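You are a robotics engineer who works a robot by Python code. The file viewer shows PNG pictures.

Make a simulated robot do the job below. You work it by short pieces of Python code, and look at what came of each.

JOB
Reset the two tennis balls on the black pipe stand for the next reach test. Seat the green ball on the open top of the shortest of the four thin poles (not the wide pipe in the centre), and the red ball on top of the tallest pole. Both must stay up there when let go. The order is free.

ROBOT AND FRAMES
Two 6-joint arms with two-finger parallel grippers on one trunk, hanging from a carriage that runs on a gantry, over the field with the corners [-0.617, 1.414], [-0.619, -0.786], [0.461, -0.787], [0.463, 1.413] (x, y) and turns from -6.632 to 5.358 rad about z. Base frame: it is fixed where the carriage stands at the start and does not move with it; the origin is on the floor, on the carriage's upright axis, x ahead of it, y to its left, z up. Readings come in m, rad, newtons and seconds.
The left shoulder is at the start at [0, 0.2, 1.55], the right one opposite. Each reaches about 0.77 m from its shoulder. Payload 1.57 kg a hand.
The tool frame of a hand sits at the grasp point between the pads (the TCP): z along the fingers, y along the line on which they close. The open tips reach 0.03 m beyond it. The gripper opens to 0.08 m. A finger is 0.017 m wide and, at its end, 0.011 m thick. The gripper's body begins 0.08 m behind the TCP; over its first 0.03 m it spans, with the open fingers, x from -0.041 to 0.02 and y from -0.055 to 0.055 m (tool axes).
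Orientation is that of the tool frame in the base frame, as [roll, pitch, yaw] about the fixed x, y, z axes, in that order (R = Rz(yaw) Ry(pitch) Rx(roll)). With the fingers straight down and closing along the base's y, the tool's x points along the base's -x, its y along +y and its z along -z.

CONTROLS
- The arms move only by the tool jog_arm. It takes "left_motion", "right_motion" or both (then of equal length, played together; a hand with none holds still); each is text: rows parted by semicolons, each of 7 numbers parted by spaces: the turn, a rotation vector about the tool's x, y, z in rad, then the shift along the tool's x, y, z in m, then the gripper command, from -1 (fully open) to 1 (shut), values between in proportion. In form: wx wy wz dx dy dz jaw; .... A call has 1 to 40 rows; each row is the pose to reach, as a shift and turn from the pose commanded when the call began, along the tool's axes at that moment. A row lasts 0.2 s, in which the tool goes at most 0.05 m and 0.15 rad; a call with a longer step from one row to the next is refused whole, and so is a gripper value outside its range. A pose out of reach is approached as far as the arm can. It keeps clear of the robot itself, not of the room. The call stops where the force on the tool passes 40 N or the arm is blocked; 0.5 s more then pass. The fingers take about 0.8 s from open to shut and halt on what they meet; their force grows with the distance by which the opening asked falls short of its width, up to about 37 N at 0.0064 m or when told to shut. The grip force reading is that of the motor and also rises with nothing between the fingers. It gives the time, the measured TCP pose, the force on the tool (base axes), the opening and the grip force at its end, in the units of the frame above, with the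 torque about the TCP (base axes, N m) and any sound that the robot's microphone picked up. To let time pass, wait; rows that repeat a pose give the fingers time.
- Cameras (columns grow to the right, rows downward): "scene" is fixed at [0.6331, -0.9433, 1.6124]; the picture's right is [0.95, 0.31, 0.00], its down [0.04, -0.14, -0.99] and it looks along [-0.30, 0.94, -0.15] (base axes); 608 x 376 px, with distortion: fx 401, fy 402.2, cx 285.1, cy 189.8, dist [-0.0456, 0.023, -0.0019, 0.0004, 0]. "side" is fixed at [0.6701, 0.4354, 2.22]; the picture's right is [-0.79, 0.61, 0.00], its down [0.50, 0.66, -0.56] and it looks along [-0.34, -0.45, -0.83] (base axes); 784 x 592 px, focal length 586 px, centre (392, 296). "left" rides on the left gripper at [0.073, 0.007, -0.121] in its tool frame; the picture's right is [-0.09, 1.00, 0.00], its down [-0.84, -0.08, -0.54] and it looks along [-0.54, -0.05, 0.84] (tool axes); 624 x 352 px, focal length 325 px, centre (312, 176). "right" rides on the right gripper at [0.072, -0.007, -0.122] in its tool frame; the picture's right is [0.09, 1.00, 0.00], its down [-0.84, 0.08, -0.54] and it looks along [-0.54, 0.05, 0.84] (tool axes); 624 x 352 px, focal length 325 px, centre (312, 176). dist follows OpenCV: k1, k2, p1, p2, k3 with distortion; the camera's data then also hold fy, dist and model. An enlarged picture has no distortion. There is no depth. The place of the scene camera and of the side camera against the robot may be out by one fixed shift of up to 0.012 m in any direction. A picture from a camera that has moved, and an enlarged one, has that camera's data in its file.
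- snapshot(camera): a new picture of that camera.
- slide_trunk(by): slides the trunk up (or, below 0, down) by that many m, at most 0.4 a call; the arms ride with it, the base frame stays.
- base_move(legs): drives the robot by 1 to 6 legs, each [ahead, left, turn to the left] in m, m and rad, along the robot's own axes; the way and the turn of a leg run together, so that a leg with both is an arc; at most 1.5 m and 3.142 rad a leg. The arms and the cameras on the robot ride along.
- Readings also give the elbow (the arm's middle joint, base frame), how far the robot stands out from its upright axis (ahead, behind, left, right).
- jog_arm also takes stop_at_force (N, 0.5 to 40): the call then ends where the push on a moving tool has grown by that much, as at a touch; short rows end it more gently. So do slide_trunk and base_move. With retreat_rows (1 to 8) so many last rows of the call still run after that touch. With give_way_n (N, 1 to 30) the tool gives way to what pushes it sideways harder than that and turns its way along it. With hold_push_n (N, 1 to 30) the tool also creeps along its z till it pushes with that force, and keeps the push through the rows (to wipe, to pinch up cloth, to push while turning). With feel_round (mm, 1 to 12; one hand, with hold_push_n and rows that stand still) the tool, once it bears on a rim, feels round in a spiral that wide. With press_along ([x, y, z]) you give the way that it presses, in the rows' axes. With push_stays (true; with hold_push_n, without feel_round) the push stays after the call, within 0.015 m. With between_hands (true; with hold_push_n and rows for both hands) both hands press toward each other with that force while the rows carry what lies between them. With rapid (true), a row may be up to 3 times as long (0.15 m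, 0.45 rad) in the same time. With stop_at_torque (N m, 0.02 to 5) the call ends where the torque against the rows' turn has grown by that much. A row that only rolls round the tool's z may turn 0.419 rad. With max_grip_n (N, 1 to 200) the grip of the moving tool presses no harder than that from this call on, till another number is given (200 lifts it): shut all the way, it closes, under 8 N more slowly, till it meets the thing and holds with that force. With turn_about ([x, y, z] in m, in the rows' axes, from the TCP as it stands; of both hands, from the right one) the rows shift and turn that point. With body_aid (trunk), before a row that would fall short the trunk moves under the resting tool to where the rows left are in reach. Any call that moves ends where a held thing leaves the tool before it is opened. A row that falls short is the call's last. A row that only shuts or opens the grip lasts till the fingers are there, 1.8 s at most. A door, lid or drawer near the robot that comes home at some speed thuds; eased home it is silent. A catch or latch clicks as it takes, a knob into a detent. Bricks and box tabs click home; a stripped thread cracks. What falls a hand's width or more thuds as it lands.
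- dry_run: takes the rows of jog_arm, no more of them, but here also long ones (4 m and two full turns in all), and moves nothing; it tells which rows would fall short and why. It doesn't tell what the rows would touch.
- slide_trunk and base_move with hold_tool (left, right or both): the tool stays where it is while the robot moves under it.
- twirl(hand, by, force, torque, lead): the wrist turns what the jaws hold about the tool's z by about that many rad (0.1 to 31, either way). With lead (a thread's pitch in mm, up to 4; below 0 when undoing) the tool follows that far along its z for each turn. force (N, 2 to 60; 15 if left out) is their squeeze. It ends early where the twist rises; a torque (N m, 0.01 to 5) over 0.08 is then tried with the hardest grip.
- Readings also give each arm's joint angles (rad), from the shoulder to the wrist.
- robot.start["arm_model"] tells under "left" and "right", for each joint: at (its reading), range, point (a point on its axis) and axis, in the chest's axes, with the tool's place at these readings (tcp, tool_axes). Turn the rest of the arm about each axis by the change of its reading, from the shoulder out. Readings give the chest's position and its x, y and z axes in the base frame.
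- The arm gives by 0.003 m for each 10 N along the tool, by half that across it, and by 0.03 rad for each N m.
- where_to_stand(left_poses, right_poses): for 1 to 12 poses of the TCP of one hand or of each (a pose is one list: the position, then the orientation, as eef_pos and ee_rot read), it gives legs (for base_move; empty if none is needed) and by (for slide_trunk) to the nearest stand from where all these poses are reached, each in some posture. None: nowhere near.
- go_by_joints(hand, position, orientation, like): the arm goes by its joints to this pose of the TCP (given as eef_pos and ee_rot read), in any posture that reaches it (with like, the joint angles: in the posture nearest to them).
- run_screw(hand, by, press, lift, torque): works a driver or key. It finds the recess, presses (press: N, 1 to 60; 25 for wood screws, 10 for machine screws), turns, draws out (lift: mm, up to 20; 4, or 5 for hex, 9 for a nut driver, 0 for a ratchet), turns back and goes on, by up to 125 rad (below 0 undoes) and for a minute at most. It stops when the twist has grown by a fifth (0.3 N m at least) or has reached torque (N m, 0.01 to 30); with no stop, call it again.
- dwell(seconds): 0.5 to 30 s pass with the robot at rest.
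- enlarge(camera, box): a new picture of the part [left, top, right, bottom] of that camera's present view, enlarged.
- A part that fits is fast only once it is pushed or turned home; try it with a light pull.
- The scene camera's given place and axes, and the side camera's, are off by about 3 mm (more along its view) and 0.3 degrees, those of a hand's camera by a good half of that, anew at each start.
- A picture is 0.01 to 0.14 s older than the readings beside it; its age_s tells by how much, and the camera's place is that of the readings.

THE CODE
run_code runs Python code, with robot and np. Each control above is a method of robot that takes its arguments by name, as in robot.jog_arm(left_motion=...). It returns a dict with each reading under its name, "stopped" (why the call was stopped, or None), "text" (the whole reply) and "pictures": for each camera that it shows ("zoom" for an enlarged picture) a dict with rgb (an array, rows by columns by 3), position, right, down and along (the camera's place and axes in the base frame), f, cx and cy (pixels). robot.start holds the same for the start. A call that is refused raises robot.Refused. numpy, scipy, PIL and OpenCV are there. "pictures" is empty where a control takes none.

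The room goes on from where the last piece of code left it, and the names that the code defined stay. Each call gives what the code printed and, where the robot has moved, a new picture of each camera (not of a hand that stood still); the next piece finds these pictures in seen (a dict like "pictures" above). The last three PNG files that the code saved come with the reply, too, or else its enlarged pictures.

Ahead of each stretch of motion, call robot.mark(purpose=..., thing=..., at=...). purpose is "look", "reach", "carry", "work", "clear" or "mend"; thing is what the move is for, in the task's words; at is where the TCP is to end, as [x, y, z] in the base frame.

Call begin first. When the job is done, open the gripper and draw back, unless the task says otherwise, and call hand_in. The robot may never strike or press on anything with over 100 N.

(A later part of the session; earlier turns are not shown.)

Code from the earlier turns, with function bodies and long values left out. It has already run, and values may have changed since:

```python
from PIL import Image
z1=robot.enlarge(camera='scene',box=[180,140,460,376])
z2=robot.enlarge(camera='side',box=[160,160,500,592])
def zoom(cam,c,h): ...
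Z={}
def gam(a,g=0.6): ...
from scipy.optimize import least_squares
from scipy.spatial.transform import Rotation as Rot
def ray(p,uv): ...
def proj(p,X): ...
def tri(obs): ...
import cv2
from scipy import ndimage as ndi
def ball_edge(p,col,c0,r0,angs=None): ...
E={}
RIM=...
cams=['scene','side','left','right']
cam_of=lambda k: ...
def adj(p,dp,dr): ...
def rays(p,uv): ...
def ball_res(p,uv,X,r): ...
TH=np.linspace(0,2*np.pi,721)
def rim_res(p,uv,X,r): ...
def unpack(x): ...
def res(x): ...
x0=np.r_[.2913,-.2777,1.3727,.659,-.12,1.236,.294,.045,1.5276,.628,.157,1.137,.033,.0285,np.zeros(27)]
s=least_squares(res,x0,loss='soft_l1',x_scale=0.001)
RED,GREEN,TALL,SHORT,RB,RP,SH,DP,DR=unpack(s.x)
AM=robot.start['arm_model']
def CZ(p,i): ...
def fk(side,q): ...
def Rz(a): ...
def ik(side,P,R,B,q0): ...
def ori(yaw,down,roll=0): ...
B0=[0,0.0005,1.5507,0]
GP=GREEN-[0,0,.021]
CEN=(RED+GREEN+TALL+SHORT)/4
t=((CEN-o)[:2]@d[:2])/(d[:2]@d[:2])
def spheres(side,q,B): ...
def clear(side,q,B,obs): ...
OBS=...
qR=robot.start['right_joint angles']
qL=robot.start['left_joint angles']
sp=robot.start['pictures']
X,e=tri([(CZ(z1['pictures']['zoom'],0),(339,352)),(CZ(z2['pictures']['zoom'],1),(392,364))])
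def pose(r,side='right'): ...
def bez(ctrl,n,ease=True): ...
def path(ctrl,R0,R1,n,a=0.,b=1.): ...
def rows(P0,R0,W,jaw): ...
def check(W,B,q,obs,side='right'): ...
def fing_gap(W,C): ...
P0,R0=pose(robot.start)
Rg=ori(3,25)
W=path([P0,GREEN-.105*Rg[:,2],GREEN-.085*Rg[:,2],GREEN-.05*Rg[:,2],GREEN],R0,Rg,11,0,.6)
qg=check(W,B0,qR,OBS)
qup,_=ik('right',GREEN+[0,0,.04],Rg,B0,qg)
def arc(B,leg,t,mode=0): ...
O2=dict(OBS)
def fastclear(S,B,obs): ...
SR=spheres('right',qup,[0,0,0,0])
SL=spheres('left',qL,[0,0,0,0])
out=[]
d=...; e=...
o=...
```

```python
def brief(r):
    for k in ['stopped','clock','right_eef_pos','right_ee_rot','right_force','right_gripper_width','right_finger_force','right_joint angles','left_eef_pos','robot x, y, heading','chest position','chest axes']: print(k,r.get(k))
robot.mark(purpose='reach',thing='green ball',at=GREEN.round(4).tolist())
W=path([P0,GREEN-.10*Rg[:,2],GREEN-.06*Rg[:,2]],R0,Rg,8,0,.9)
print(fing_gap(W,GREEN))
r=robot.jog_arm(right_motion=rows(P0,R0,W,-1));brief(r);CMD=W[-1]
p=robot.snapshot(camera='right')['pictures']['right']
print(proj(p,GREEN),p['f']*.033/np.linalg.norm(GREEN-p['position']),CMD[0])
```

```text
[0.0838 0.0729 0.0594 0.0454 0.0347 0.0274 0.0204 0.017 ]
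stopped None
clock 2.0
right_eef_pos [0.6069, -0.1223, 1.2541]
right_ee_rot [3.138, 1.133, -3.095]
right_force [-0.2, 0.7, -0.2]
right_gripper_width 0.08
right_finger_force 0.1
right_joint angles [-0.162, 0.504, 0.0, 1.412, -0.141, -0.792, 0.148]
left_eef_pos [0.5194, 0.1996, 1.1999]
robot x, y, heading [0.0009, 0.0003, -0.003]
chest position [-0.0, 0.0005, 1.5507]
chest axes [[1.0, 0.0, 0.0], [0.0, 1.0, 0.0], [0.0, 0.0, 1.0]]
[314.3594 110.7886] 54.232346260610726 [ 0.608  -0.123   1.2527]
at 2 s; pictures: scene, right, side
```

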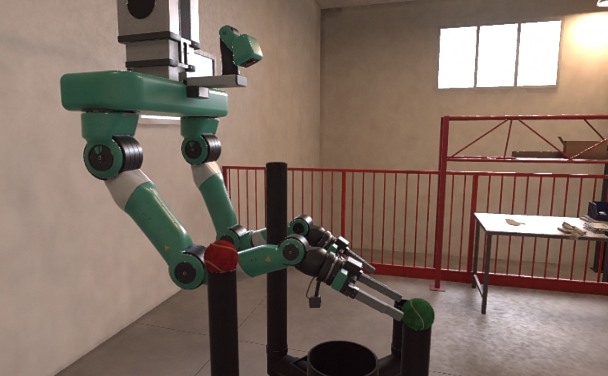

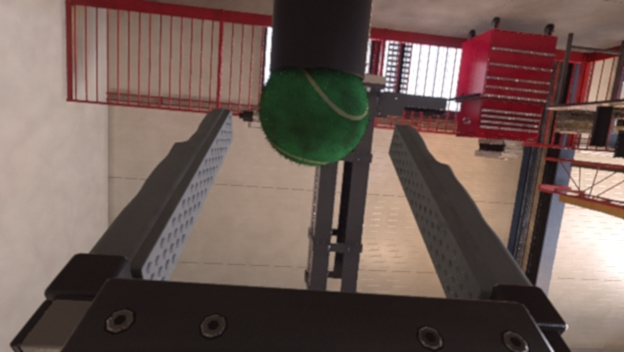

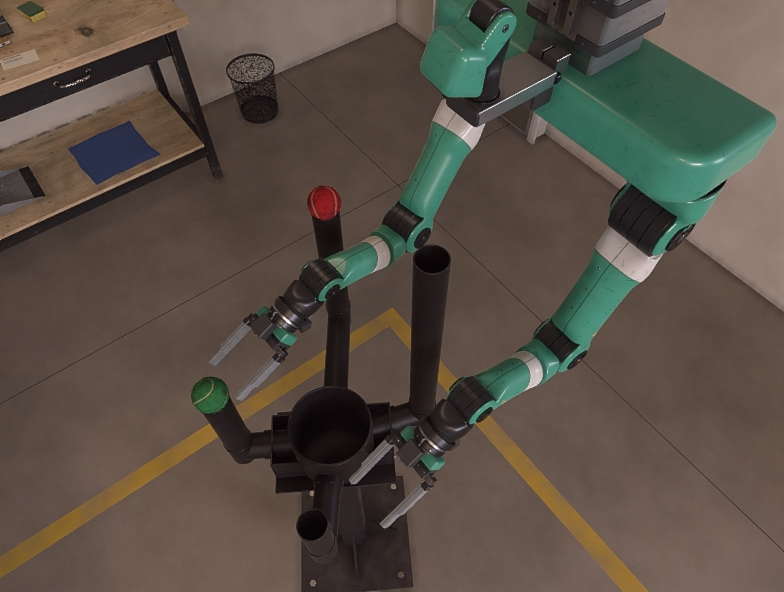

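```python
W=path([CMD[0],GREEN],Rg,Rg,5)
W=W+[W[-1]]
r=robot.jog_arm(right_motion=rows(*CMD,W,[-1]*5+[1]),max_grip_n=14);brief(r);CMD=W[-1]
Pg_meas,Rg_meas=pose(r)
```

```text
stopped None
clock 5.8
right_eef_pos [0.6607, -0.1199, 1.2286]
right_ee_rot [3.135, 1.137, -3.095]
right_force [3.0, 0.2, -0.5]
right_gripper_width 0.0648
right_finger_force 11.1
right_joint angles [-0.15, 0.723, 0.0, 0.899, -0.183, -0.492, 0.206]
left_eef_pos [0.5197, 0.1997, 1.2]
robot x, y, heading [0.0009, 0.0003, -0.003]
chest position [0.0002, 0.0006, 1.5506]
chest axes [[1.0, 0.0, 0.0003], [0.0, 1.0, 0.0001], [-0.0003, -0.0001, 1.0]]
at 6 s; pictures: scene, right, side
```

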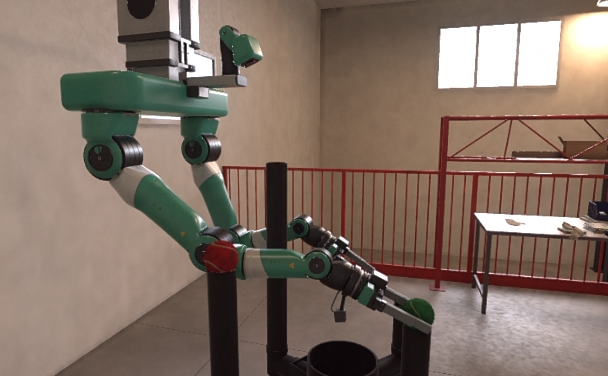

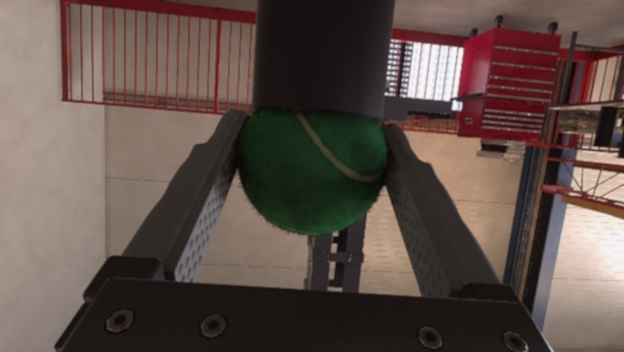

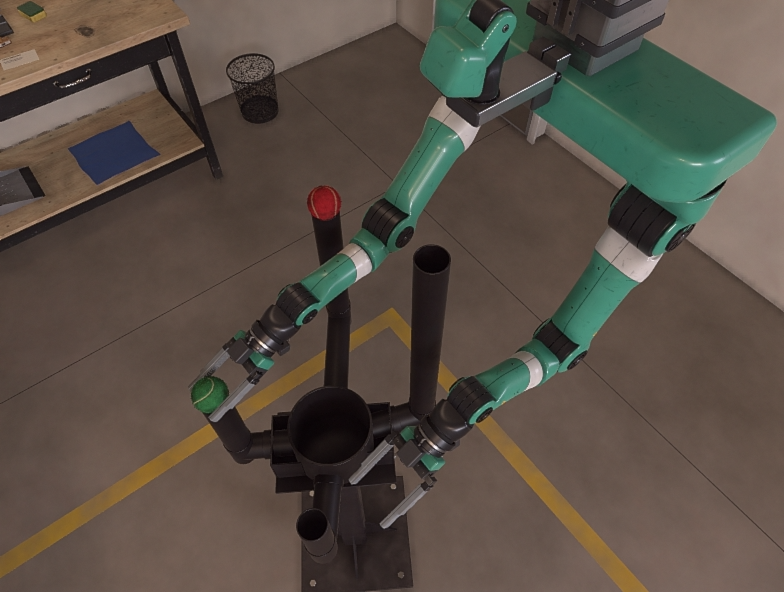

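```python
Zg=zoom('right',(314,150),100);Eg=ball_edge(Zg,'green',proj(Zg,GREEN),Zg['f']*.0335/np.linalg.norm(GREEN-Zg['position']),np.arange(35,150,3))
sg=least_squares(lambda X:np.r_[ball_res(Zg,Eg,X,.033),(X-GREEN)/.001],GREEN,loss='soft_l1',x_scale=.001);print(sg.x,Rg_meas.T@(sg.x-Pg_meas))
for leg in ([.05,-.04,.44],[.06,-.05,.44],[.06,-.04,.40],[.05,-.05,.47],[.04,-.06,.52]):
    B=arc(B0,leg,1);T=Rz(B[3]).T@(SHORT-B[:3]);T[2]=1.262
    q,e=ik('right',T,Rg,B0,qg);S=spheres('right',q,[0,0,0,0])
    c=[[round(min(fastclear(S,arc(B0,leg,t,m),O2),fastclear(SL,arc(B0,leg,t,m),O2)),3) for t in np.linspace(0,1,6)] for m in(0,1)]
    q2,e=ik('right',SHORT+[0,0,.021],Rz(B[3])@Rg,B,q)
    print(leg,np.round(B,3),T,q.round(2),np.array(c),q2.round(2),clear('right',q2,B,O2))
```

```text
[ 0.6657 -0.12    1.2278] [-0.0013 -0.0004  0.0048]
[0.05, -0.04, 0.44] [ 0.057 -0.027  1.551  0.44 ] [ 0.6005 -0.0784  1.262 ] [-0.27  0.52  0.    1.41 -0.27 -0.83  0.28] [[0.039 0.042 0.066 0.053 0.041 0.028]
 [0.039 0.042 0.067 0.055 0.044 0.035]] [-0.27  0.53  0.    0.91 -0.57 -0.38  0.63] {'red': (0.076, 'upper'), 'green': (0.161, 'body'), 'tall': (0.03, 'fore'), 'short': (0.019, 'finger'), 'cen': (0.082, 'cam')}
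[0.06, -0.05, 0.44] [ 0.069 -0.035  1.551  0.44 ] [ 0.593  -0.0665  1.262 ] [-0.3   0.51  0.    1.43 -0.31 -0.85  0.31] [[0.041 0.047 0.061 0.051 0.042 0.032]
 [0.041 0.047 0.062 0.053 0.046 0.039]] [-0.3   0.51  0.    0.95 -0.61 -0.41  0.68] {'red': (0.066, 'upper'), 'green': (0.161, 'body'), 'tall': (0.035, 'fore'), 'short': (0.019, 'finger'), 'cen': (0.082, 'cam')}
[0.06, -0.04, 0.4] [ 0.066 -0.027  1.551  0.4  ] [ 0.5943 -0.0514  1.262 ] [-0.34  0.53  0.    1.4  -0.35 -0.84  0.36] [[0.042 0.054 0.05  0.041 0.033 0.024]
 [0.042 0.054 0.051 0.043 0.036 0.031]] [-0.34  0.55  0.    0.89 -0.7  -0.41  0.78] {'red': (0.076, 'upper'), 'green': (0.164, 'body'), 'tall': (0.026, 'fore'), 'short': (0.019, 'finger'), 'cen': (0.083, 'cam')}
[0.05, -0.05, 0.47] [ 0.06  -0.036  1.551  0.47 ] [ 0.5995 -0.0873  1.262 ] [-0.25  0.51  0.    1.43 -0.24 -0.83  0.25] [[0.039 0.04  0.068 0.06  0.048 0.035]
 [0.039 0.04  0.066 0.062 0.051 0.041]] [-0.25  0.52  0.    0.94 -0.51 -0.38  0.56] {'red': (0.067, 'upper'), 'green': (0.158, 'body'), 'tall': (0.038, 'fore'), 'short': (0.019, 'finger'), 'cen': (0.082, 'cam')}
[0.04, -0.06, 0.52] [ 0.053 -0.047  1.551  0.52 ] [ 0.605  -0.1112  1.262 ] [-0.19  0.51  0.    1.43 -0.17 -0.82  0.18] [[0.042 0.038 0.058 0.065 0.059 0.044]
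 [0.042 0.038 0.056 0.063 0.061 0.047]] [-0.19  0.52  0.    0.94 -0.37 -0.35  0.41] {'red': (0.06, 'upper'), 'green': (0.154, 'body'), 'tall': (0.046, 'fore'), 'short': (0.019, 'finger'), 'cen': (0.081, 'cam')}
at 6 s; pictures: 022_zoom.png
```

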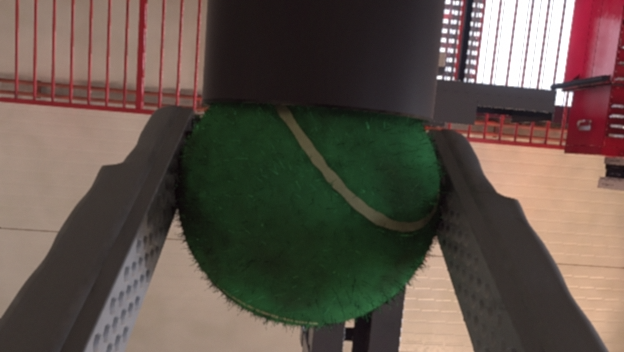

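```python
robot.mark(purpose='carry',thing='green ball',at=(SHORT+[0,0,.021]).round(4).tolist())
Rc=ori(9.5,25);T=np.array([.622,-.098,1.266])
W=path([CMD[0],CMD[0]+[0,0,.04],T],Rg,Rc,6,.3,1)
r=robot.jog_arm(right_motion=rows(*CMD,W,1));brief(r);CMD=W[-1]
leg=[.05,-.05,.47];S=spheres('right',r['right_joint angles'],[0,0,0,0])
c=np.array([[min(fastclear(S,arc(B0,leg,t,m),O2),fastclear(SL,arc(B0,leg,t,m),O2)) for t in np.linspace(0,1,9)] for m in(0,1)]);print(c)
if r['stopped'] is None and r['right_gripper_width']>.06 and c.min()>.025:
    r=robot.base_move(legs=[leg]);print(r['text'])
```

```text
stopped None
clock 7.6
right_eef_pos [0.6218, -0.0984, 1.2652]
right_ee_rot [3.139, 1.133, -2.977]
right_force [-0.2, 1.1, -1.2]
right_gripper_width 0.0648
right_finger_force 11.5
right_joint angles [-0.159, 0.578, 0.0, 1.337, 0.016, -0.78, -0.014]
left_eef_pos [0.5194, 0.1996, 1.2]
robot x, y, heading [0.0009, 0.0003, -0.003]
chest position [-0.0, 0.0005, 1.5507]
chest axes [[1.0, 0.0, 0.0], [0.0, 1.0, 0.0], [0.0, 0.0, 1.0]]
[[0.0441 0.0441 0.0479 0.0553 0.0577 0.063  0.0624 0.0607 0.0577]
 [0.0441 0.0441 0.0476 0.0544 0.0556 0.059  0.059  0.0562 0.053 ]]
clock: 9.4
left_eef_pos: [0.4344, 0.3744, 1.1996]
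left_ee_rot: [-3.141, 1.004, -2.677]
left_force: [1.3, -0.2, -0.3]
left_moment: [-0.05, -0.02, 0.01]
left_gripper_width: 0.08
left_finger_force: 0.0
left_joint angles: [0.0, 0.225, 0.0, 1.738, 0.0, -0.96, 0.0]
left_elbow: [0.0592, 0.1866, 1.2634]
right_eef_pos: [0.6586, 0.1543, 1.2668]
right_ee_rot: [3.138, 1.133, -2.511]
right_force: [0.4, -0.2, -0.9]
right_moment: [0.03, -0.01, -0.01]
right_gripper_width: 0.0648
right_finger_force: 10.9
right_joint angles: [-0.157, 0.578, 0.0, 1.337, 0.014, -0.782, -0.014]
right_elbow: [0.3057, -0.1033, 1.3154]
trunk travel left (down, up): [-0.549, 0.087]
robot x, y, heading: [0.0609, -0.0357, 0.466]
stands out: [0.659, 0.094, 0.263, 0.272]
chest position: [0.0591, -0.0359, 1.5494]
chest axes: [[0.8945, 0.4471, 0.0], [-0.4471, 0.8945, 0.0], [0.0, 0.0, 1.0]]
at 9 s; pictures: scene, right, left, side
```

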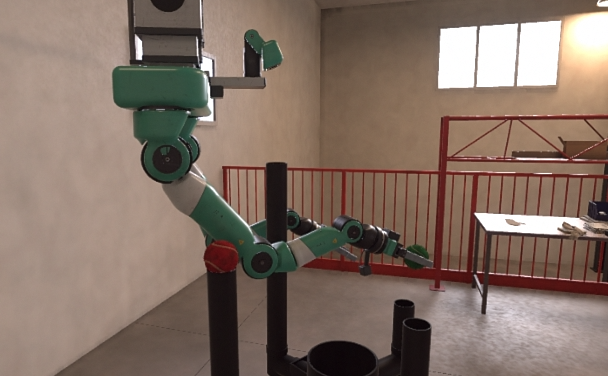

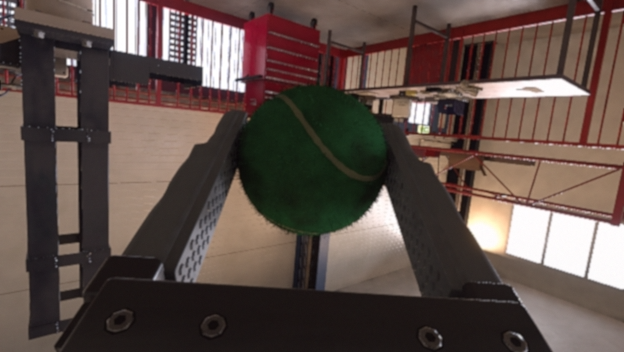

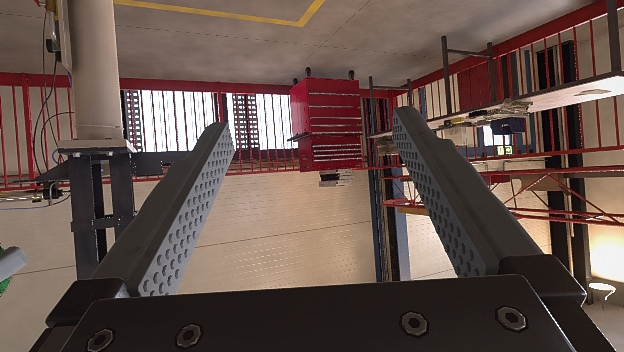

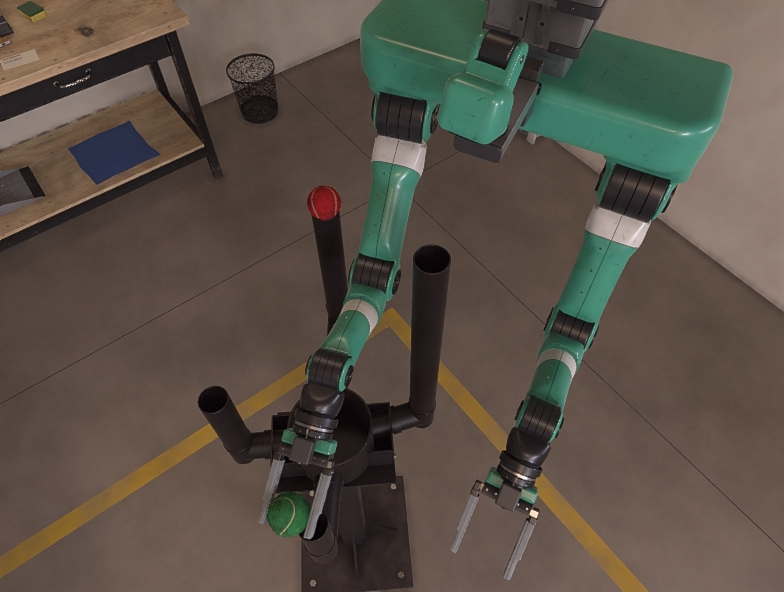

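```python
def ball_obs(cam,col,X,angs=None,h=None):
    i=cams.index(cam);p0=robot.snapshot(camera=cam)['pictures'][cam]
    z=zoom(cam,proj(CZ(p0,i),X),h or {'scene':32,'side':49,'right':100,'left':60}[cam]);z=CZ(z,i)
    d=X-z['position'];e=ball_edge(z,col,proj(z,X),z['f']*.0335/(d@z['along']),angs)
    return z,e
def fit_ball(obs,X0):
    s=least_squares(lambda X:np.concatenate([ball_res(z,e,X,.033)/2 for z,e in obs]+[(X-X0)/.01]),X0,loss='cauchy',x_scale=.001);return s.x
def draw(z,name,balls=(),rims=(),pts=()):
    a=gam(z['rgb']).copy()
    for X in balls:
        v=X-z['position'];L=np.linalg.norm(v);v/=L;e1=np.cross(v,[0,0,1]);e1/=np.linalg.norm(e1);e2=np.cross(v,e1);rr=.033/np.sqrt(1-(.033/L)**2)
        for u in proj(z,X+rr*(np.outer(np.cos(TH[::10]),e1)+np.outer(np.sin(TH[::10]),e2))):cv2.circle(a,(int(u[0]),int(u[1])),1,(255,255,0),-1)
    for X in rims:
        for u in proj(z,X+.0285*np.stack([np.cos(TH[::15]),np.sin(TH[::15]),0*TH[::15]],-1)):cv2.circle(a,(int(u[0]),int(u[1])),1,(0,255,255),-1)
    for u in pts:cv2.circle(a,(int(u[0]),int(u[1])),1,(0,0,255),-1)
    Image.fromarray(a).save(name+'.png')
P,R=pose(r);Xb=P+R@[-.001,0,.004]
oh=ball_obs('right','green',Xb);o1=ball_obs('scene','green',Xb);o2=ball_obs('side','green',Xb)
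Xh=fit_ball([oh],Xb);Xf=fit_ball([o1,o2],Xb);print(Xh,R.T@(Xh-P),Xf,R.T@(Xf-P))
for n,o in zip('abc',(oh,o1,o2)):draw(o[0],n,[Xh if n=='a' else Xf],[SHORT],o[1])
```

```text
[0.6624 0.1569 1.2662] [-0.0014 -0.0001  0.0045] [0.6588 0.157  1.2645] [0.0013 0.0021 0.0026]
at 9 s; pictures: a.png, b.png, c.png
```

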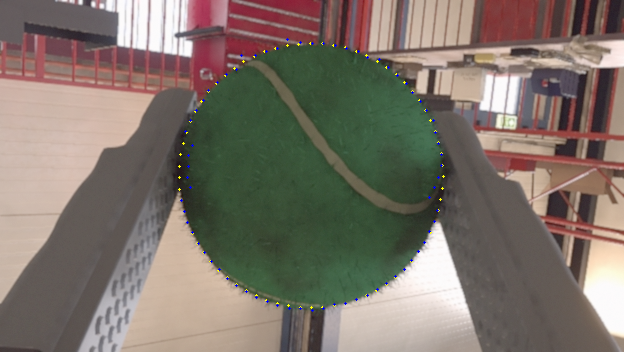

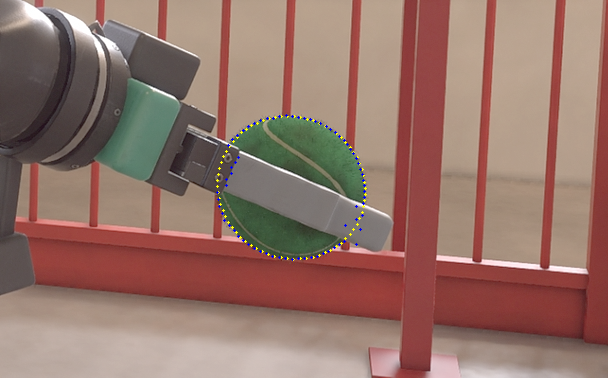

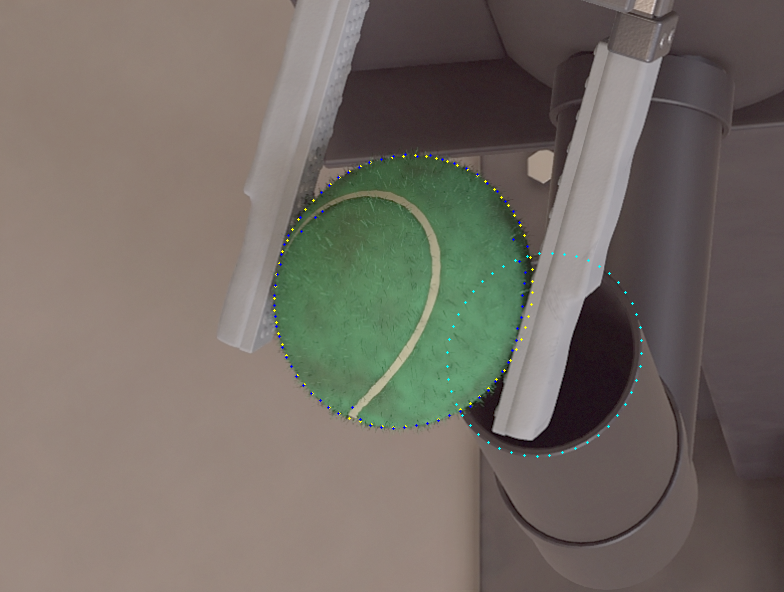

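```python
SEAT=SHORT+[0,0,.021]
T=P+(SEAT-Xf)+[0,0,.010]
def BB(r): return list(r['chest position'])+[np.arctan2(r['chest axes'][0][1],r['chest axes'][0][0])]
Rp=ori(37.5,25)
W=path([P,T+[0,0,.06],T],R,Rp,7)
check(W[-1:],BB(r),r['right_joint angles'],O2)
r=robot.jog_arm(right_motion=rows(P,R,W,1));brief(r);CMD=W[-1]
P,R=pose(r);Xb=P+R@[0,0,.004]
o1=ball_obs('scene','green',Xb);o2=ball_obs('side','green',Xb)
Xf=fit_ball([o1,o2],Xb);print(Xf,R.T@(Xf-P),SEAT-Xf)
for n,o in zip('bc',(o1,o2)):draw(o[0],n,[Xf],[SHORT])
draw(zoom('right',(314,110),110),'a',[Xf],[SHORT])
```

```text
[0.6335 0.1548 1.1617] [-0.18  0.49  1.05  0.01 -0.4  -0.02] 0.0 {'red': (0.06, 'upper'), 'green': (0.146, 'body'), 'tall': (0.056, 'fore'), 'short': (0.024, 'finger'), 'cen': (0.093, 'cam')}
stopped None
clock 11.2
right_eef_pos [0.6314, 0.1558, 1.1617]
right_ee_rot [3.138, 1.133, -2.493]
right_force [-0.2, -1.1, -0.7]
right_gripper_width 0.0648
right_finger_force 10.9
right_joint angles [-0.188, 0.49, 0.0, 1.045, -0.007, -0.403, 0.009]
left_eef_pos [0.4343, 0.3745, 1.1996]
robot x, y, heading [0.0611, -0.0358, 0.466]
chest position [0.0592, -0.0359, 1.5494]
chest axes [[0.8943, 0.4474, -0.0001], [-0.4474, 0.8943, 0.0], [0.0001, 0.0, 1.0]]
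[0.6332 0.1581 1.1588] [0.0014 0.0007 0.0038] [ 0.0005 -0.0006 -0.0094]
at 11 s; pictures: scene, right, side, b.png, c.png, a.png
```

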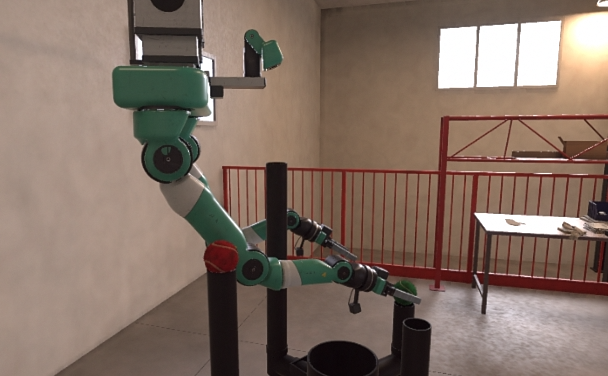

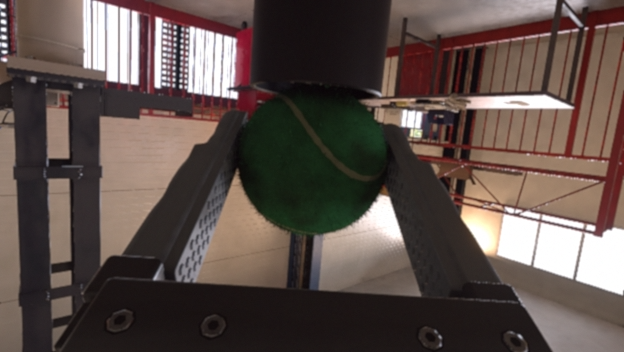

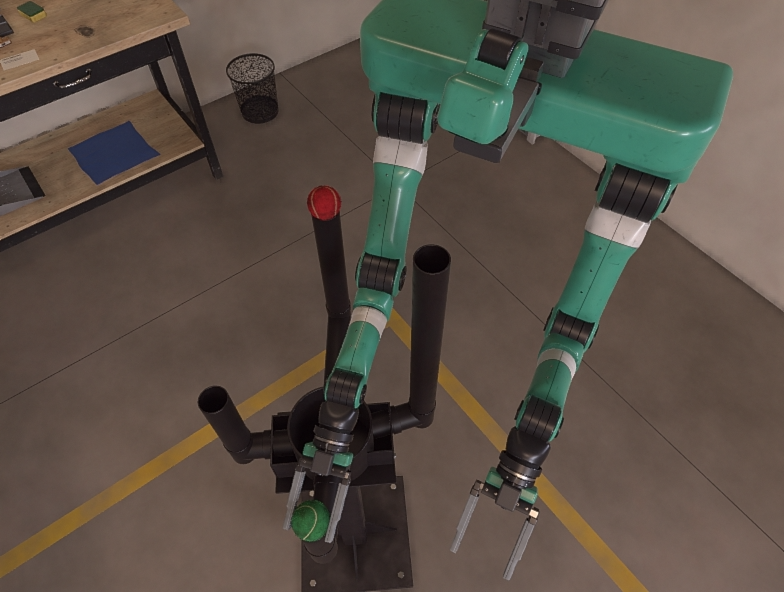

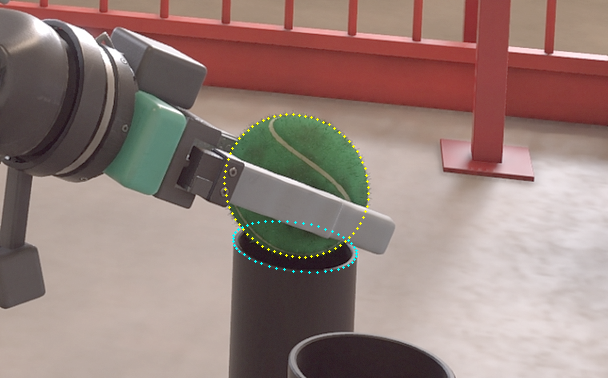

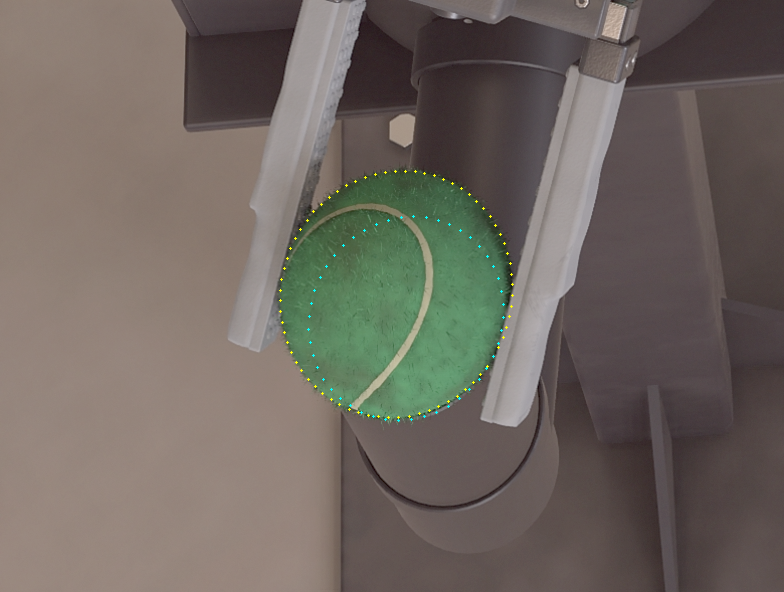

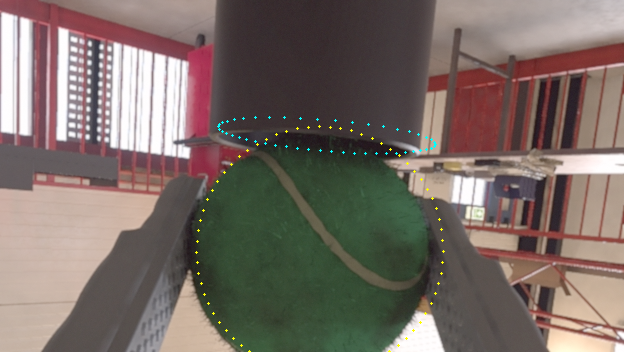

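```python
W=[(CMD[0]+np.array([0.0003,-.0004,-d]),CMD[1]) for d in(.004,.0075,.010)]
r=robot.jog_arm(right_motion=rows(*CMD,W,1),stop_at_force=4);brief(r)
P,R=pose(r);Xb=P+R@[0,0,.004]
o1=ball_obs('scene','green',Xb);o2=ball_obs('side','green',Xb)
Xf=fit_ball([o1,o2],Xb);print(Xf,R.T@(Xf-P),SEAT-Xf)
draw(o1[0],'b');draw(zoom('right',(314,110),110),'a')
```

```text
stopped None
clock 12.3
right_eef_pos [0.634, 0.1556, 1.1506]
right_ee_rot [3.138, 1.133, -2.493]
right_force [0.6, 0.9, 0.5]
right_gripper_width 0.0648
right_finger_force 10.7
right_joint angles [-0.187, 0.499, 0.0, 0.988, -0.002, -0.356, 0.002]
left_eef_pos [0.4346, 0.3746, 1.1997]
robot x, y, heading [0.0611, -0.0358, 0.466]
chest position [0.0594, -0.0359, 1.5494]
chest axes [[0.8943, 0.4475, 0.0001], [-0.4475, 0.8943, 0.0], [-0.0001, -0.0001, 1.0]]
[0.634  0.1575 1.1494] [0.0006 0.0015 0.0015] [-0.0003  0.      0.0001]
at 12 s; pictures: scene, right, side, b.png, a.png
```

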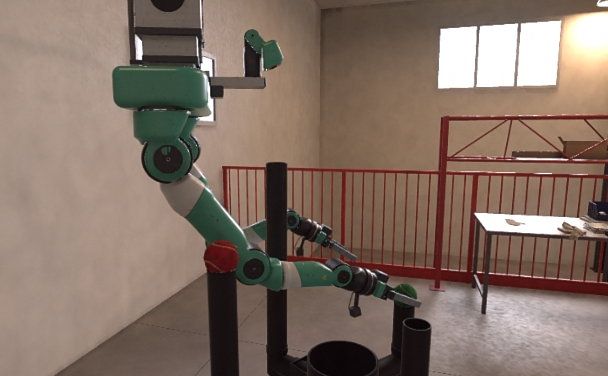

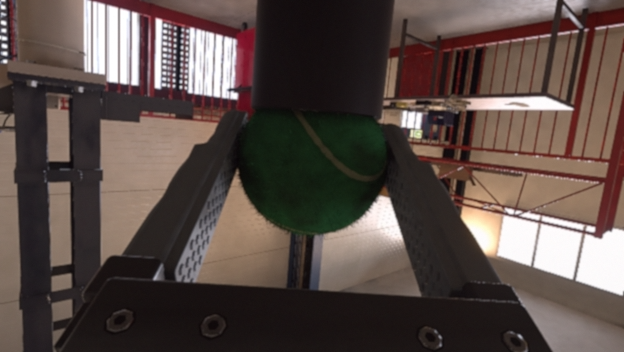

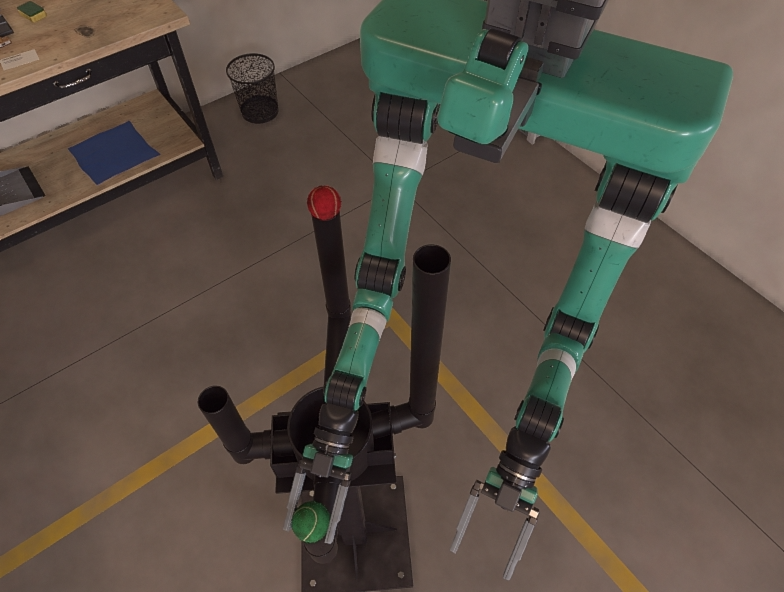

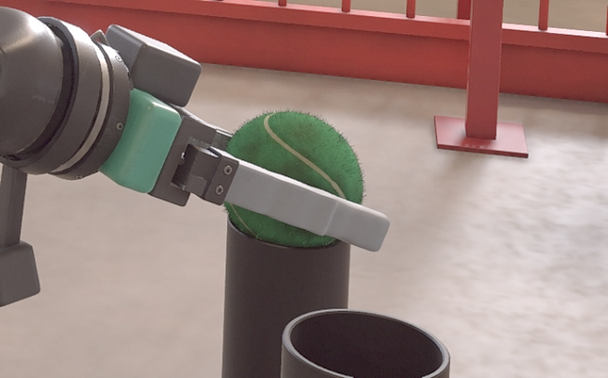

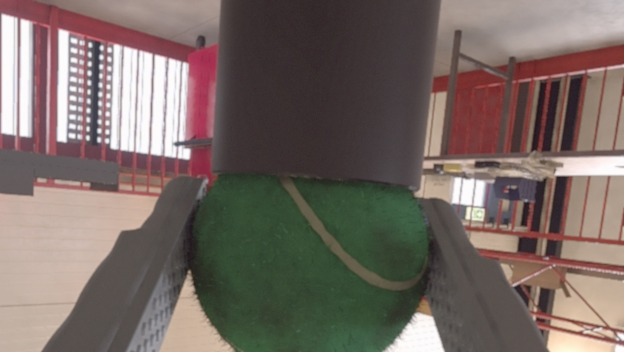

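```python
CMD=W[-1]
for uv in [(700,243),(770,295),(600,172),(535,142)]:
    o,d=ray(sp['side'],uv);print('floor',o-d*o[2]/d[2])
B1=BB(r);q1=r['right_joint angles'];SHD=lambda B:Rz(B[3])@[0,-.1996,0]+B[:3]
O3=dict(O2);O3['short']=(SEAT+[0,0,.033],.033)
Rw=ori(37.5,8);Tw=SHD(B1)+.565*np.array([np.cos(np.radians(37.5)),np.sin(np.radians(37.5)),0]);Tw[2]=1.375
Ww=path([CMD[0],CMD[0]-.05*CMD[1][:,2]+[0,0,.03],Tw],CMD[1],Rw,11,.15,1)
qw=check(Ww,B1,q1,O3);print(fing_gap(Ww,SEAT))
S=spheres('right',qw,[0,0,0,0]);tl=fk('right',qw)[0];out=[]
for th in np.arange(-.7,.05,.05):
  for a in np.arange(-.6,-.3,.02):
    for l in np.arange(-.15,.4,.02):
        leg=[a,l,th];B=arc(B1,leg,1);sh=SHD(B);dr=np.linalg.norm((RED-sh)[:2]);dt=np.linalg.norm((TALL-sh)[:2])
        tc=Rz(B[3])@tl+B[:3]
        if not(.62<dr<.69 and .62<dt<.70 and tc[0]<.215):continue
        c=min(min(fastclear(S,arc(B1,leg,t),O3),fastclear(SL,arc(B1,leg,t),O3)) for t in np.linspace(0,1,25))
        if c>.03: out.append((round(c,3),np.round(leg,2),np.round(B,3),sh[:2].round(3),tc[:2].round(3),round(dr,3),round(dt,3)))
for o in sorted(out,key=lambda x:-x[0])[:30]:print(*o)
```

```text
floor [-1.623  -0.0944  0.    ]
floor [-1.6202  0.2888  0.    ]
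floor [-1.6087 -0.7187  0.    ]
floor [-1.5012 -1.0967  0.    ]
[0.6311 0.1523 1.1559] [-0.18  0.48  1.05  0.02 -0.39 -0.02] 0.0 {'red': (0.06, 'upper'), 'green': (0.144, 'body'), 'tall': (0.057, 'fore'), 'short': (0.005, 'finger'), 'cen': (0.087, 'cam')}
[0.6246 0.1473 1.1682] [-0.18  0.43  1.17  0.01 -0.47 -0.02] 0.0 {'red': (0.059, 'upper'), 'green': (0.143, 'body'), 'tall': (0.057, 'fore'), 'short': (0.005, 'finger'), 'cen': (0.1, 'cam')}
[0.617  0.1417 1.1881] [-0.18  0.39  1.32  0.01 -0.56 -0.01] 0.0 {'red': (0.059, 'upper'), 'green': (0.143, 'body'), 'tall': (0.057, 'fore'), 'short': (0.005, 'finger'), 'cen': (0.118, 'cam')}
[0.6102 0.1368 1.2141] [-0.18  0.35  1.46  0.01 -0.62 -0.01] 0.0 {'red': (0.059, 'upper'), 'green': (0.147, 'body'), 'tall': (0.057, 'fore'), 'short': (0.019, 'finger'), 'cen': (0.138, 'cam')}
[0.605  0.1333 1.2439] [-0.19  0.32  1.58  0.01 -0.67 -0.01] 0.0 {'red': (0.059, 'upper'), 'green': (0.156, 'body'), 'tall': (0.057, 'fore'), 'short': (0.048, 'finger'), 'cen': (0.161, 'cam')}
[0.6013 0.131  1.2751] [-0.19  0.32  1.68  0.01 -0.72 -0.01] 0.0 {'red': (0.059, 'upper'), 'green': (0.169, 'body'), 'tall': (0.056, 'fore'), 'short': (0.08, 'finger'), 'cen': (0.185, 'cam')}
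[0.599  0.1298 1.3054] [-0.19  0.32  1.77  0.   -0.76 -0.  ] 0.0 {'red': (0.059, 'upper'), 'green': (0.185, 'body'), 'tall': (0.056, 'fore'), 'short': (0.111, 'finger'), 'cen': (0.208, 'cam')}
[0.5978 0.1293 1.3327] [-0.19  0.34  1.83  0.   -0.8  -0.  ] 0.0 {'red': (0.059, 'upper'), 'green': (0.2, 'body'), 'tall': (0.056, 'fore'), 'short': (0.139, 'finger'), 'cen': (0.23, 'cam')}
[0.5972 0.1293 1.3548] [-0.19  0.35  1.87  0.   -0.82 -0.  ] 0.0 {'red': (0.059, 'upper'), 'green': (0.207, 'cam'), 'tall': (0.056, 'fore'), 'short': (0.162, 'finger'), 'cen': (0.247, 'cam')}
[0.597  0.1295 1.3696] [-0.19  0.37  1.89  0.   -0.84 -0.  ] 0.0 {'red': (0.059, 'upper'), 'green': (0.212, 'cam'), 'tall': (0.055, 'fore'), 'short': (0.175, 'cam'), 'cen': (0.252, 'fore')}
[0.597  0.1296 1.375 ] [-0.19  0.37  1.9   0.   -0.84 -0.  ] 0.0 {'red': (0.059, 'upper'), 'green': (0.214, 'cam'), 'tall': (0.055, 'fore'), 'short': (0.178, 'cam'), 'cen': (0.253, 'fore')}
[0.0045 0.0046 0.009  0.0266 0.0534 0.0836 0.1138 0.1414 0.1638 0.1789
 0.1843]
at 12 s; pictures: none, as the robot has not moved
```

```python
def arr(S): return np.array([s[0] for s in S]),np.array([s[1] for s in S])
def fc(A,B,obs):
    c_,s_=np.cos(B[3]),np.sin(B[3]);C=A[0]@np.array([[c_,s_,0],[-s_,c_,0],[0,0,1]])+B[:3]
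    return min((np.hypot(np.maximum(0,np.hypot(C[:,0]-c[0],C[:,1]-c[1])-ro),np.maximum(0,C[:,2]-c[2]))-A[1]).min() for c,ro in obs.values())
AL=arr(SL);Ort={k:O3[k] for k in('red','tall')}
for rad in(.46,.50,.54):
  Tw=SHD(B1)+rad*np.array([np.cos(np.radians(37.5)),np.sin(np.radians(37.5)),0]);Tw[2]=1.372
  qw,e=ik('right',Tw,Rw,B1,qw);A=arr(spheres('right',qw,[0,0,0,0]));tl=fk('right',qw)[0];out=[];print(rad,qw.round(2))
  for th in np.arange(-.6,.01,.05):
    for a in np.arange(-.56,-.26,.015):
      for l in np.arange(-.1,.25,.015):
        leg=[a,l,th];B=arc(B1,leg,1);sh=SHD(B);dr=np.linalg.norm((RED-sh)[:2]);dt=np.linalg.norm((TALL-sh)[:2])
        if not(rad+.055<dr<.70 and .6<dt<.71):continue
        tc=Rz(B[3])@tl+B[:3]
        c=min(fc(A,arc(B1,leg,t),Ort) for t in np.linspace(0,1,25))
        out.append((round(c,3),np.round(leg,3),np.round(B,3),sh[:2].round(3),tc[:2].round(3),round(dr,3),round(dt,3)))
  for o in sorted(out,key=lambda x:-x[0])[:8]:print(*o)
```

```text
0.46 [-0.19  0.07  0.    2.34  0.   -0.98 -0.  ]
0.028 [-0.32   0.065 -0.6  ] [-0.262 -0.024  1.549 -0.136] [-0.289 -0.222] [ 0.17  -0.197] 0.586 0.646
0.027 [-0.38  0.05 -0.6 ] [-0.318 -0.048  1.549 -0.136] [-0.345 -0.246] [ 0.114 -0.221] 0.64 0.706
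0.027 [-0.365  0.05  -0.6  ] [-0.303 -0.046  1.549 -0.136] [-0.33  -0.244] [ 0.129 -0.219] 0.626 0.692
0.027 [-0.335  0.065 -0.6  ] [-0.277 -0.027  1.549 -0.136] [-0.304 -0.224] [ 0.156 -0.199] 0.6 0.66
0.027 [-0.29  0.08 -0.6 ] [-0.235 -0.005  1.549 -0.136] [-0.262 -0.203] [ 0.197 -0.177] 0.562 0.613
0.027 [-0.38   0.035 -0.55 ] [-0.316 -0.072  1.549 -0.086] [-0.333 -0.271] [ 0.125 -0.223] 0.627 0.706
0.027 [-0.335  0.05  -0.55 ] [-0.275 -0.05   1.549 -0.086] [-0.292 -0.248] [ 0.166 -0.2  ] 0.587 0.659
0.027 [-0.32  0.05 -0.55] [-0.26  -0.047  1.549 -0.086] [-0.277 -0.246] [ 0.18  -0.198] 0.573 0.645
0.5 [-0.19  0.19  0.    2.18  0.   -0.94 -0.  ]
0.03 [-0.335  0.08  -0.6  ] [-0.279 -0.012  1.549 -0.136] [-0.306 -0.21 ] [ 0.193 -0.183] 0.604 0.656
0.03 [-0.32  0.08 -0.6 ] [-0.264 -0.01   1.549 -0.136] [-0.292 -0.207] [ 0.208 -0.18 ] 0.59 0.642
0.03 [-0.29   0.095 -0.6  ] [-0.238  0.01   1.549 -0.136] [-0.265 -0.188] [ 0.234 -0.161] 0.566 0.61
0.03 [-0.335  0.065 -0.55 ] [-0.278 -0.035  1.549 -0.086] [-0.295 -0.234] [ 0.203 -0.182] 0.591 0.656
0.03 [-0.335  0.05  -0.5  ] [-0.275 -0.058  1.549 -0.036] [-0.282 -0.257] [ 0.212 -0.18 ] 0.577 0.655
0.029 [-0.38   0.065 -0.6  ] [-0.32  -0.034  1.549 -0.136] [-0.347 -0.232] [ 0.152 -0.204] 0.644 0.703
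0.029 [-0.35  0.08 -0.6 ] [-0.294 -0.014  1.549 -0.136] [-0.321 -0.212] [ 0.179 -0.185] 0.619 0.671
0.029 [-0.35   0.065 -0.55 ] [-0.292 -0.038  1.549 -0.086] [-0.309 -0.237] [ 0.188 -0.184] 0.605 0.67
0.54 [-0.19  0.3   0.    2.01  0.   -0.88 -0.  ]
0.033 [-0.335  0.095 -0.6  ] [-0.281  0.003  1.549 -0.136] [-0.309 -0.195] [ 0.231 -0.166] 0.608 0.653
0.031 [-0.35   0.095 -0.6  ] [-0.296  0.     1.549 -0.136] [-0.323 -0.198] [ 0.216 -0.168] 0.623 0.667
0.031 [-0.35  0.08 -0.55] [-0.295 -0.023  1.549 -0.086] [-0.312 -0.222] [ 0.225 -0.166] 0.609 0.666
0.031 [-0.35   0.065 -0.5  ] [-0.293 -0.047  1.549 -0.036] [-0.3   -0.246] [ 0.234 -0.163] 0.595 0.666
0.03 [-0.38  0.08 -0.6 ] [-0.323 -0.019  1.549 -0.136] [-0.35  -0.217] [ 0.189 -0.188] 0.647 0.699
0.03 [-0.365  0.095 -0.6  ] [-0.311 -0.002  1.549 -0.136] [-0.338 -0.2  ] [ 0.202 -0.171] 0.637 0.682
0.029 [-0.32  0.11 -0.6 ] [-0.269  0.02   1.549 -0.136] [-0.296 -0.178] [ 0.243 -0.149] 0.599 0.635
0.029 [-0.38   0.065 -0.55 ] [-0.321 -0.043  1.549 -0.086] [-0.338 -0.242] [ 0.199 -0.186] 0.634 0.699
at 12 s; pictures: none, as the robot has not moved
```

```python
Rw=ori(37.5,5);rad=.51
Tw=SHD(B1)+rad*np.array([np.cos(np.radians(37.5)),np.sin(np.radians(37.5)),0]);Tw[2]=1.372
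qw,e=ik('right',Tw,Rw,B1,qw);S=[(c,.018 if n=='body' else r_,n) for c,r_,n in spheres('right',qw,[0,0,0,0])];A=arr(S);tl=fk('right',qw)[0];out=[];print(qw.round(2))
for th in (-.465,-.5,-.55,-.6):
    o_=[]
    for a in np.arange(-.39,-.34,.005):
      for l in np.arange(0,.12,.003):
        leg=[a,l,th];B=arc(B1,leg,1);sh=SHD(B);dr=np.linalg.norm((RED-sh)[:2]);dt=np.linalg.norm((TALL-sh)[:2])
        if not(.675<dt<.695):continue
        c=min(fc(A,arc(B1,leg,t),Ort) for t in np.linspace(0,1,40))
        o_.append((round(c,4),np.round(leg,3),np.round(B,3),(Rz(B[3])@tl+B[:3])[:2].round(3),round(dr,3),round(dt,3)))
    best=max(o_,key=lambda x:x[0]);print(*best);out.append(best)
    for k in Ort:print('  ',k,np.round([fc(A,arc(B1,best[1],t),{k:Ort[k]}) for t in np.linspace(0,1,13)],3))
    print('   left',min(fc(AL,arc(B1,best[1],t),O3) for t in np.linspace(0,1,30)))
```

```text
[-0.19  0.19  0.    2.12  0.   -0.83 -0.  ]
0.0389 [-0.36   0.048 -0.465] [-0.299 -0.071  1.549 -0.001] [ 0.202 -0.175] 0.594 0.676
   red [0.055 0.065 0.079 0.087 0.086 0.082 0.088 0.069 0.058 0.057 0.049 0.04
 0.044]
   tall [0.046 0.049 0.055 0.043 0.039 0.047 0.054 0.062 0.071 0.083 0.102 0.126
 0.153]
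   left 0.024307369643854777
0.039 [-0.365  0.057 -0.5  ] [-0.306 -0.057  1.549 -0.036] [ 0.191 -0.178] 0.608 0.682
   red [0.055 0.066 0.08  0.09  0.086 0.084 0.086 0.067 0.059 0.056 0.047 0.04
 0.05 ]
   tall [0.046 0.049 0.055 0.043 0.039 0.048 0.056 0.064 0.073 0.087 0.108 0.133
 0.161]
   left 0.02119674109240947
0.0394 [-0.36   0.072 -0.55 ] [-0.303 -0.033  1.549 -0.086] [ 0.187 -0.179] 0.616 0.678
   red [0.055 0.067 0.082 0.092 0.088 0.086 0.085 0.067 0.061 0.056 0.046 0.04
 0.054]
   tall [0.046 0.049 0.055 0.043 0.04  0.049 0.057 0.066 0.076 0.09  0.11  0.135
 0.163]
   left 0.013775150102038131
0.0395 [-0.37   0.084 -0.6  ] [-0.314 -0.014  1.549 -0.136] [ 0.168 -0.184] 0.639 0.689
   red [0.055 0.068 0.083 0.093 0.088 0.089 0.08  0.064 0.062 0.053 0.041 0.045
 0.069]
   tall [0.046 0.049 0.055 0.043 0.04  0.051 0.059 0.069 0.08  0.097 0.12  0.147
 0.176]
   left 0.009940963587090585
at 12 s; pictures: none, as the robot has not moved
```

```python
out=[]
for th in (-.2,-.25,-.3,-.35):
    o_=[]
    for a in np.arange(-.40,-.32,.005):
      for l in np.arange(-.06,.05,.003):
        leg=[a,l,th];B=arc(B1,leg,1);sh=SHD(B);dr=np.linalg.norm((RED-sh)[:2]);dt=np.linalg.norm((TALL-sh)[:2])
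        if not(.685<dt<.705):continue
        c=min(fc(A,arc(B1,leg,t),Ort) for t in np.linspace(0,1,40))
        o_.append((round(c,4),np.round(leg,3),np.round(B,3),(Rz(B[3])@tl+B[:3])[:2].round(3),round(dr,3),round(dt,3)))
    best=max(o_,key=lambda x:x[0]);print(*best);out.append(best)
    for k in Ort:print('  ',k,np.round([fc(A,arc(B1,best[1],t),{k:Ort[k]}) for t in np.linspace(0,1,13)],3))
    print('   left',min(fc(AL,arc(B1,best[1],t),O3) for t in np.linspace(0,1,30)))
```

```text
0.0373 [-0.38  -0.033 -0.2  ] [-0.283 -0.202  1.549  0.264] [ 0.227 -0.171] 0.539 0.689
   red [0.055 0.059 0.071 0.073 0.077 0.069 0.068 0.072 0.053 0.045 0.046 0.042
 0.037]
   tall [0.046 0.05  0.056 0.042 0.037 0.045 0.048 0.052 0.057 0.069 0.09  0.115
 0.143]
   left 0.05657049419321323
0.037 [-0.385 -0.018 -0.25 ] [-0.297 -0.181  1.549  0.214] [ 0.214 -0.175] 0.558 0.695
   red [0.055 0.06  0.073 0.077 0.08  0.072 0.073 0.069 0.053 0.049 0.048 0.043
 0.038]
   tall [0.046 0.049 0.055 0.041 0.037 0.045 0.049 0.054 0.06  0.074 0.096 0.122
 0.151]
   left 0.053020698187065944
0.0375 [-0.38  -0.003 -0.3  ] [-0.3   -0.156  1.549  0.164] [ 0.211 -0.176] 0.567 0.692
   red [0.055 0.061 0.074 0.079 0.081 0.074 0.076 0.069 0.054 0.052 0.048 0.043
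 0.038]
   tall [0.046 0.049 0.055 0.042 0.038 0.046 0.05  0.056 0.063 0.076 0.097 0.123
 0.152]
   left 0.046786415463161805
0.0379 [-0.375  0.012 -0.35 ] [-0.302 -0.131  1.549  0.114] [ 0.208 -0.176] 0.576 0.688
   red [0.055 0.062 0.076 0.082 0.083 0.076 0.08  0.068 0.055 0.054 0.049 0.042
 0.039]
   tall [0.046 0.049 0.055 0.042 0.038 0.047 0.052 0.058 0.065 0.079 0.1   0.125
 0.153]
   left 0.040235430325574854
at 12 s; pictures: none, as the robot has not moved
```

```python
robot.mark(purpose='clear',thing='green ball',at=Tw.round(4).tolist())
Ww=path([CMD[0],CMD[0]-.06*CMD[1][:,2]+[0,0,.02],Tw],CMD[1],Rw,11,.15,1)
print(fing_gap(Ww,SEAT))
r=robot.jog_arm(right_motion=rows(*CMD,[CMD]+Ww,-1));brief(r);CMD=Ww[-1]
o1=ball_obs('scene','green',SEAT);o2=ball_obs('side','green',SEAT);print(fit_ball([o1,o2],SEAT)-SEAT)
B1=BB(r);leg=[-.387,-.003,-.3]
A=arr([(c,.018 if n=='body' else r_,n) for c,r_,n in spheres('right',r['right_joint angles'],[0,0,0,0])])
for k in Ort:print(k,np.round([fc(A,arc(B1,leg,t),{k:Ort[k]}) for t in np.linspace(0,1,13)],3))
```

```text
[0.0045 0.0045 0.0085 0.0273 0.0556 0.0875 0.1194 0.1485 0.1722 0.1881
 0.1939]
stopped None
clock 15.3
right_eef_pos [0.5538, 0.0968, 1.3717]
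right_ee_rot [3.119, 1.488, -2.509]
right_force [-0.8, -0.2, 0.3]
right_gripper_width 0.0799
right_finger_force 0.2
right_joint angles [-0.192, 0.187, 0.0, 2.115, -0.002, -0.815, 0.003]
left_eef_pos [0.4344, 0.3745, 1.1996]
robot x, y, heading [0.0611, -0.0358, 0.466]
chest position [0.0592, -0.0359, 1.5494]
chest axes [[0.8943, 0.4474, 0.0], [-0.4474, 0.8943, 0.0], [0.0, 0.0, 1.0]]
[ 0.0003  0.0001 -0.0002]
red [0.055 0.062 0.075 0.08  0.081 0.075 0.078 0.068 0.054 0.054 0.049 0.043
 0.041]
tall [0.046 0.049 0.055 0.04  0.037 0.045 0.05  0.055 0.062 0.077 0.1   0.127
 0.156]
at 15 s; pictures: scene, right, side, 048_zoom.png, 050_zoom.png
```

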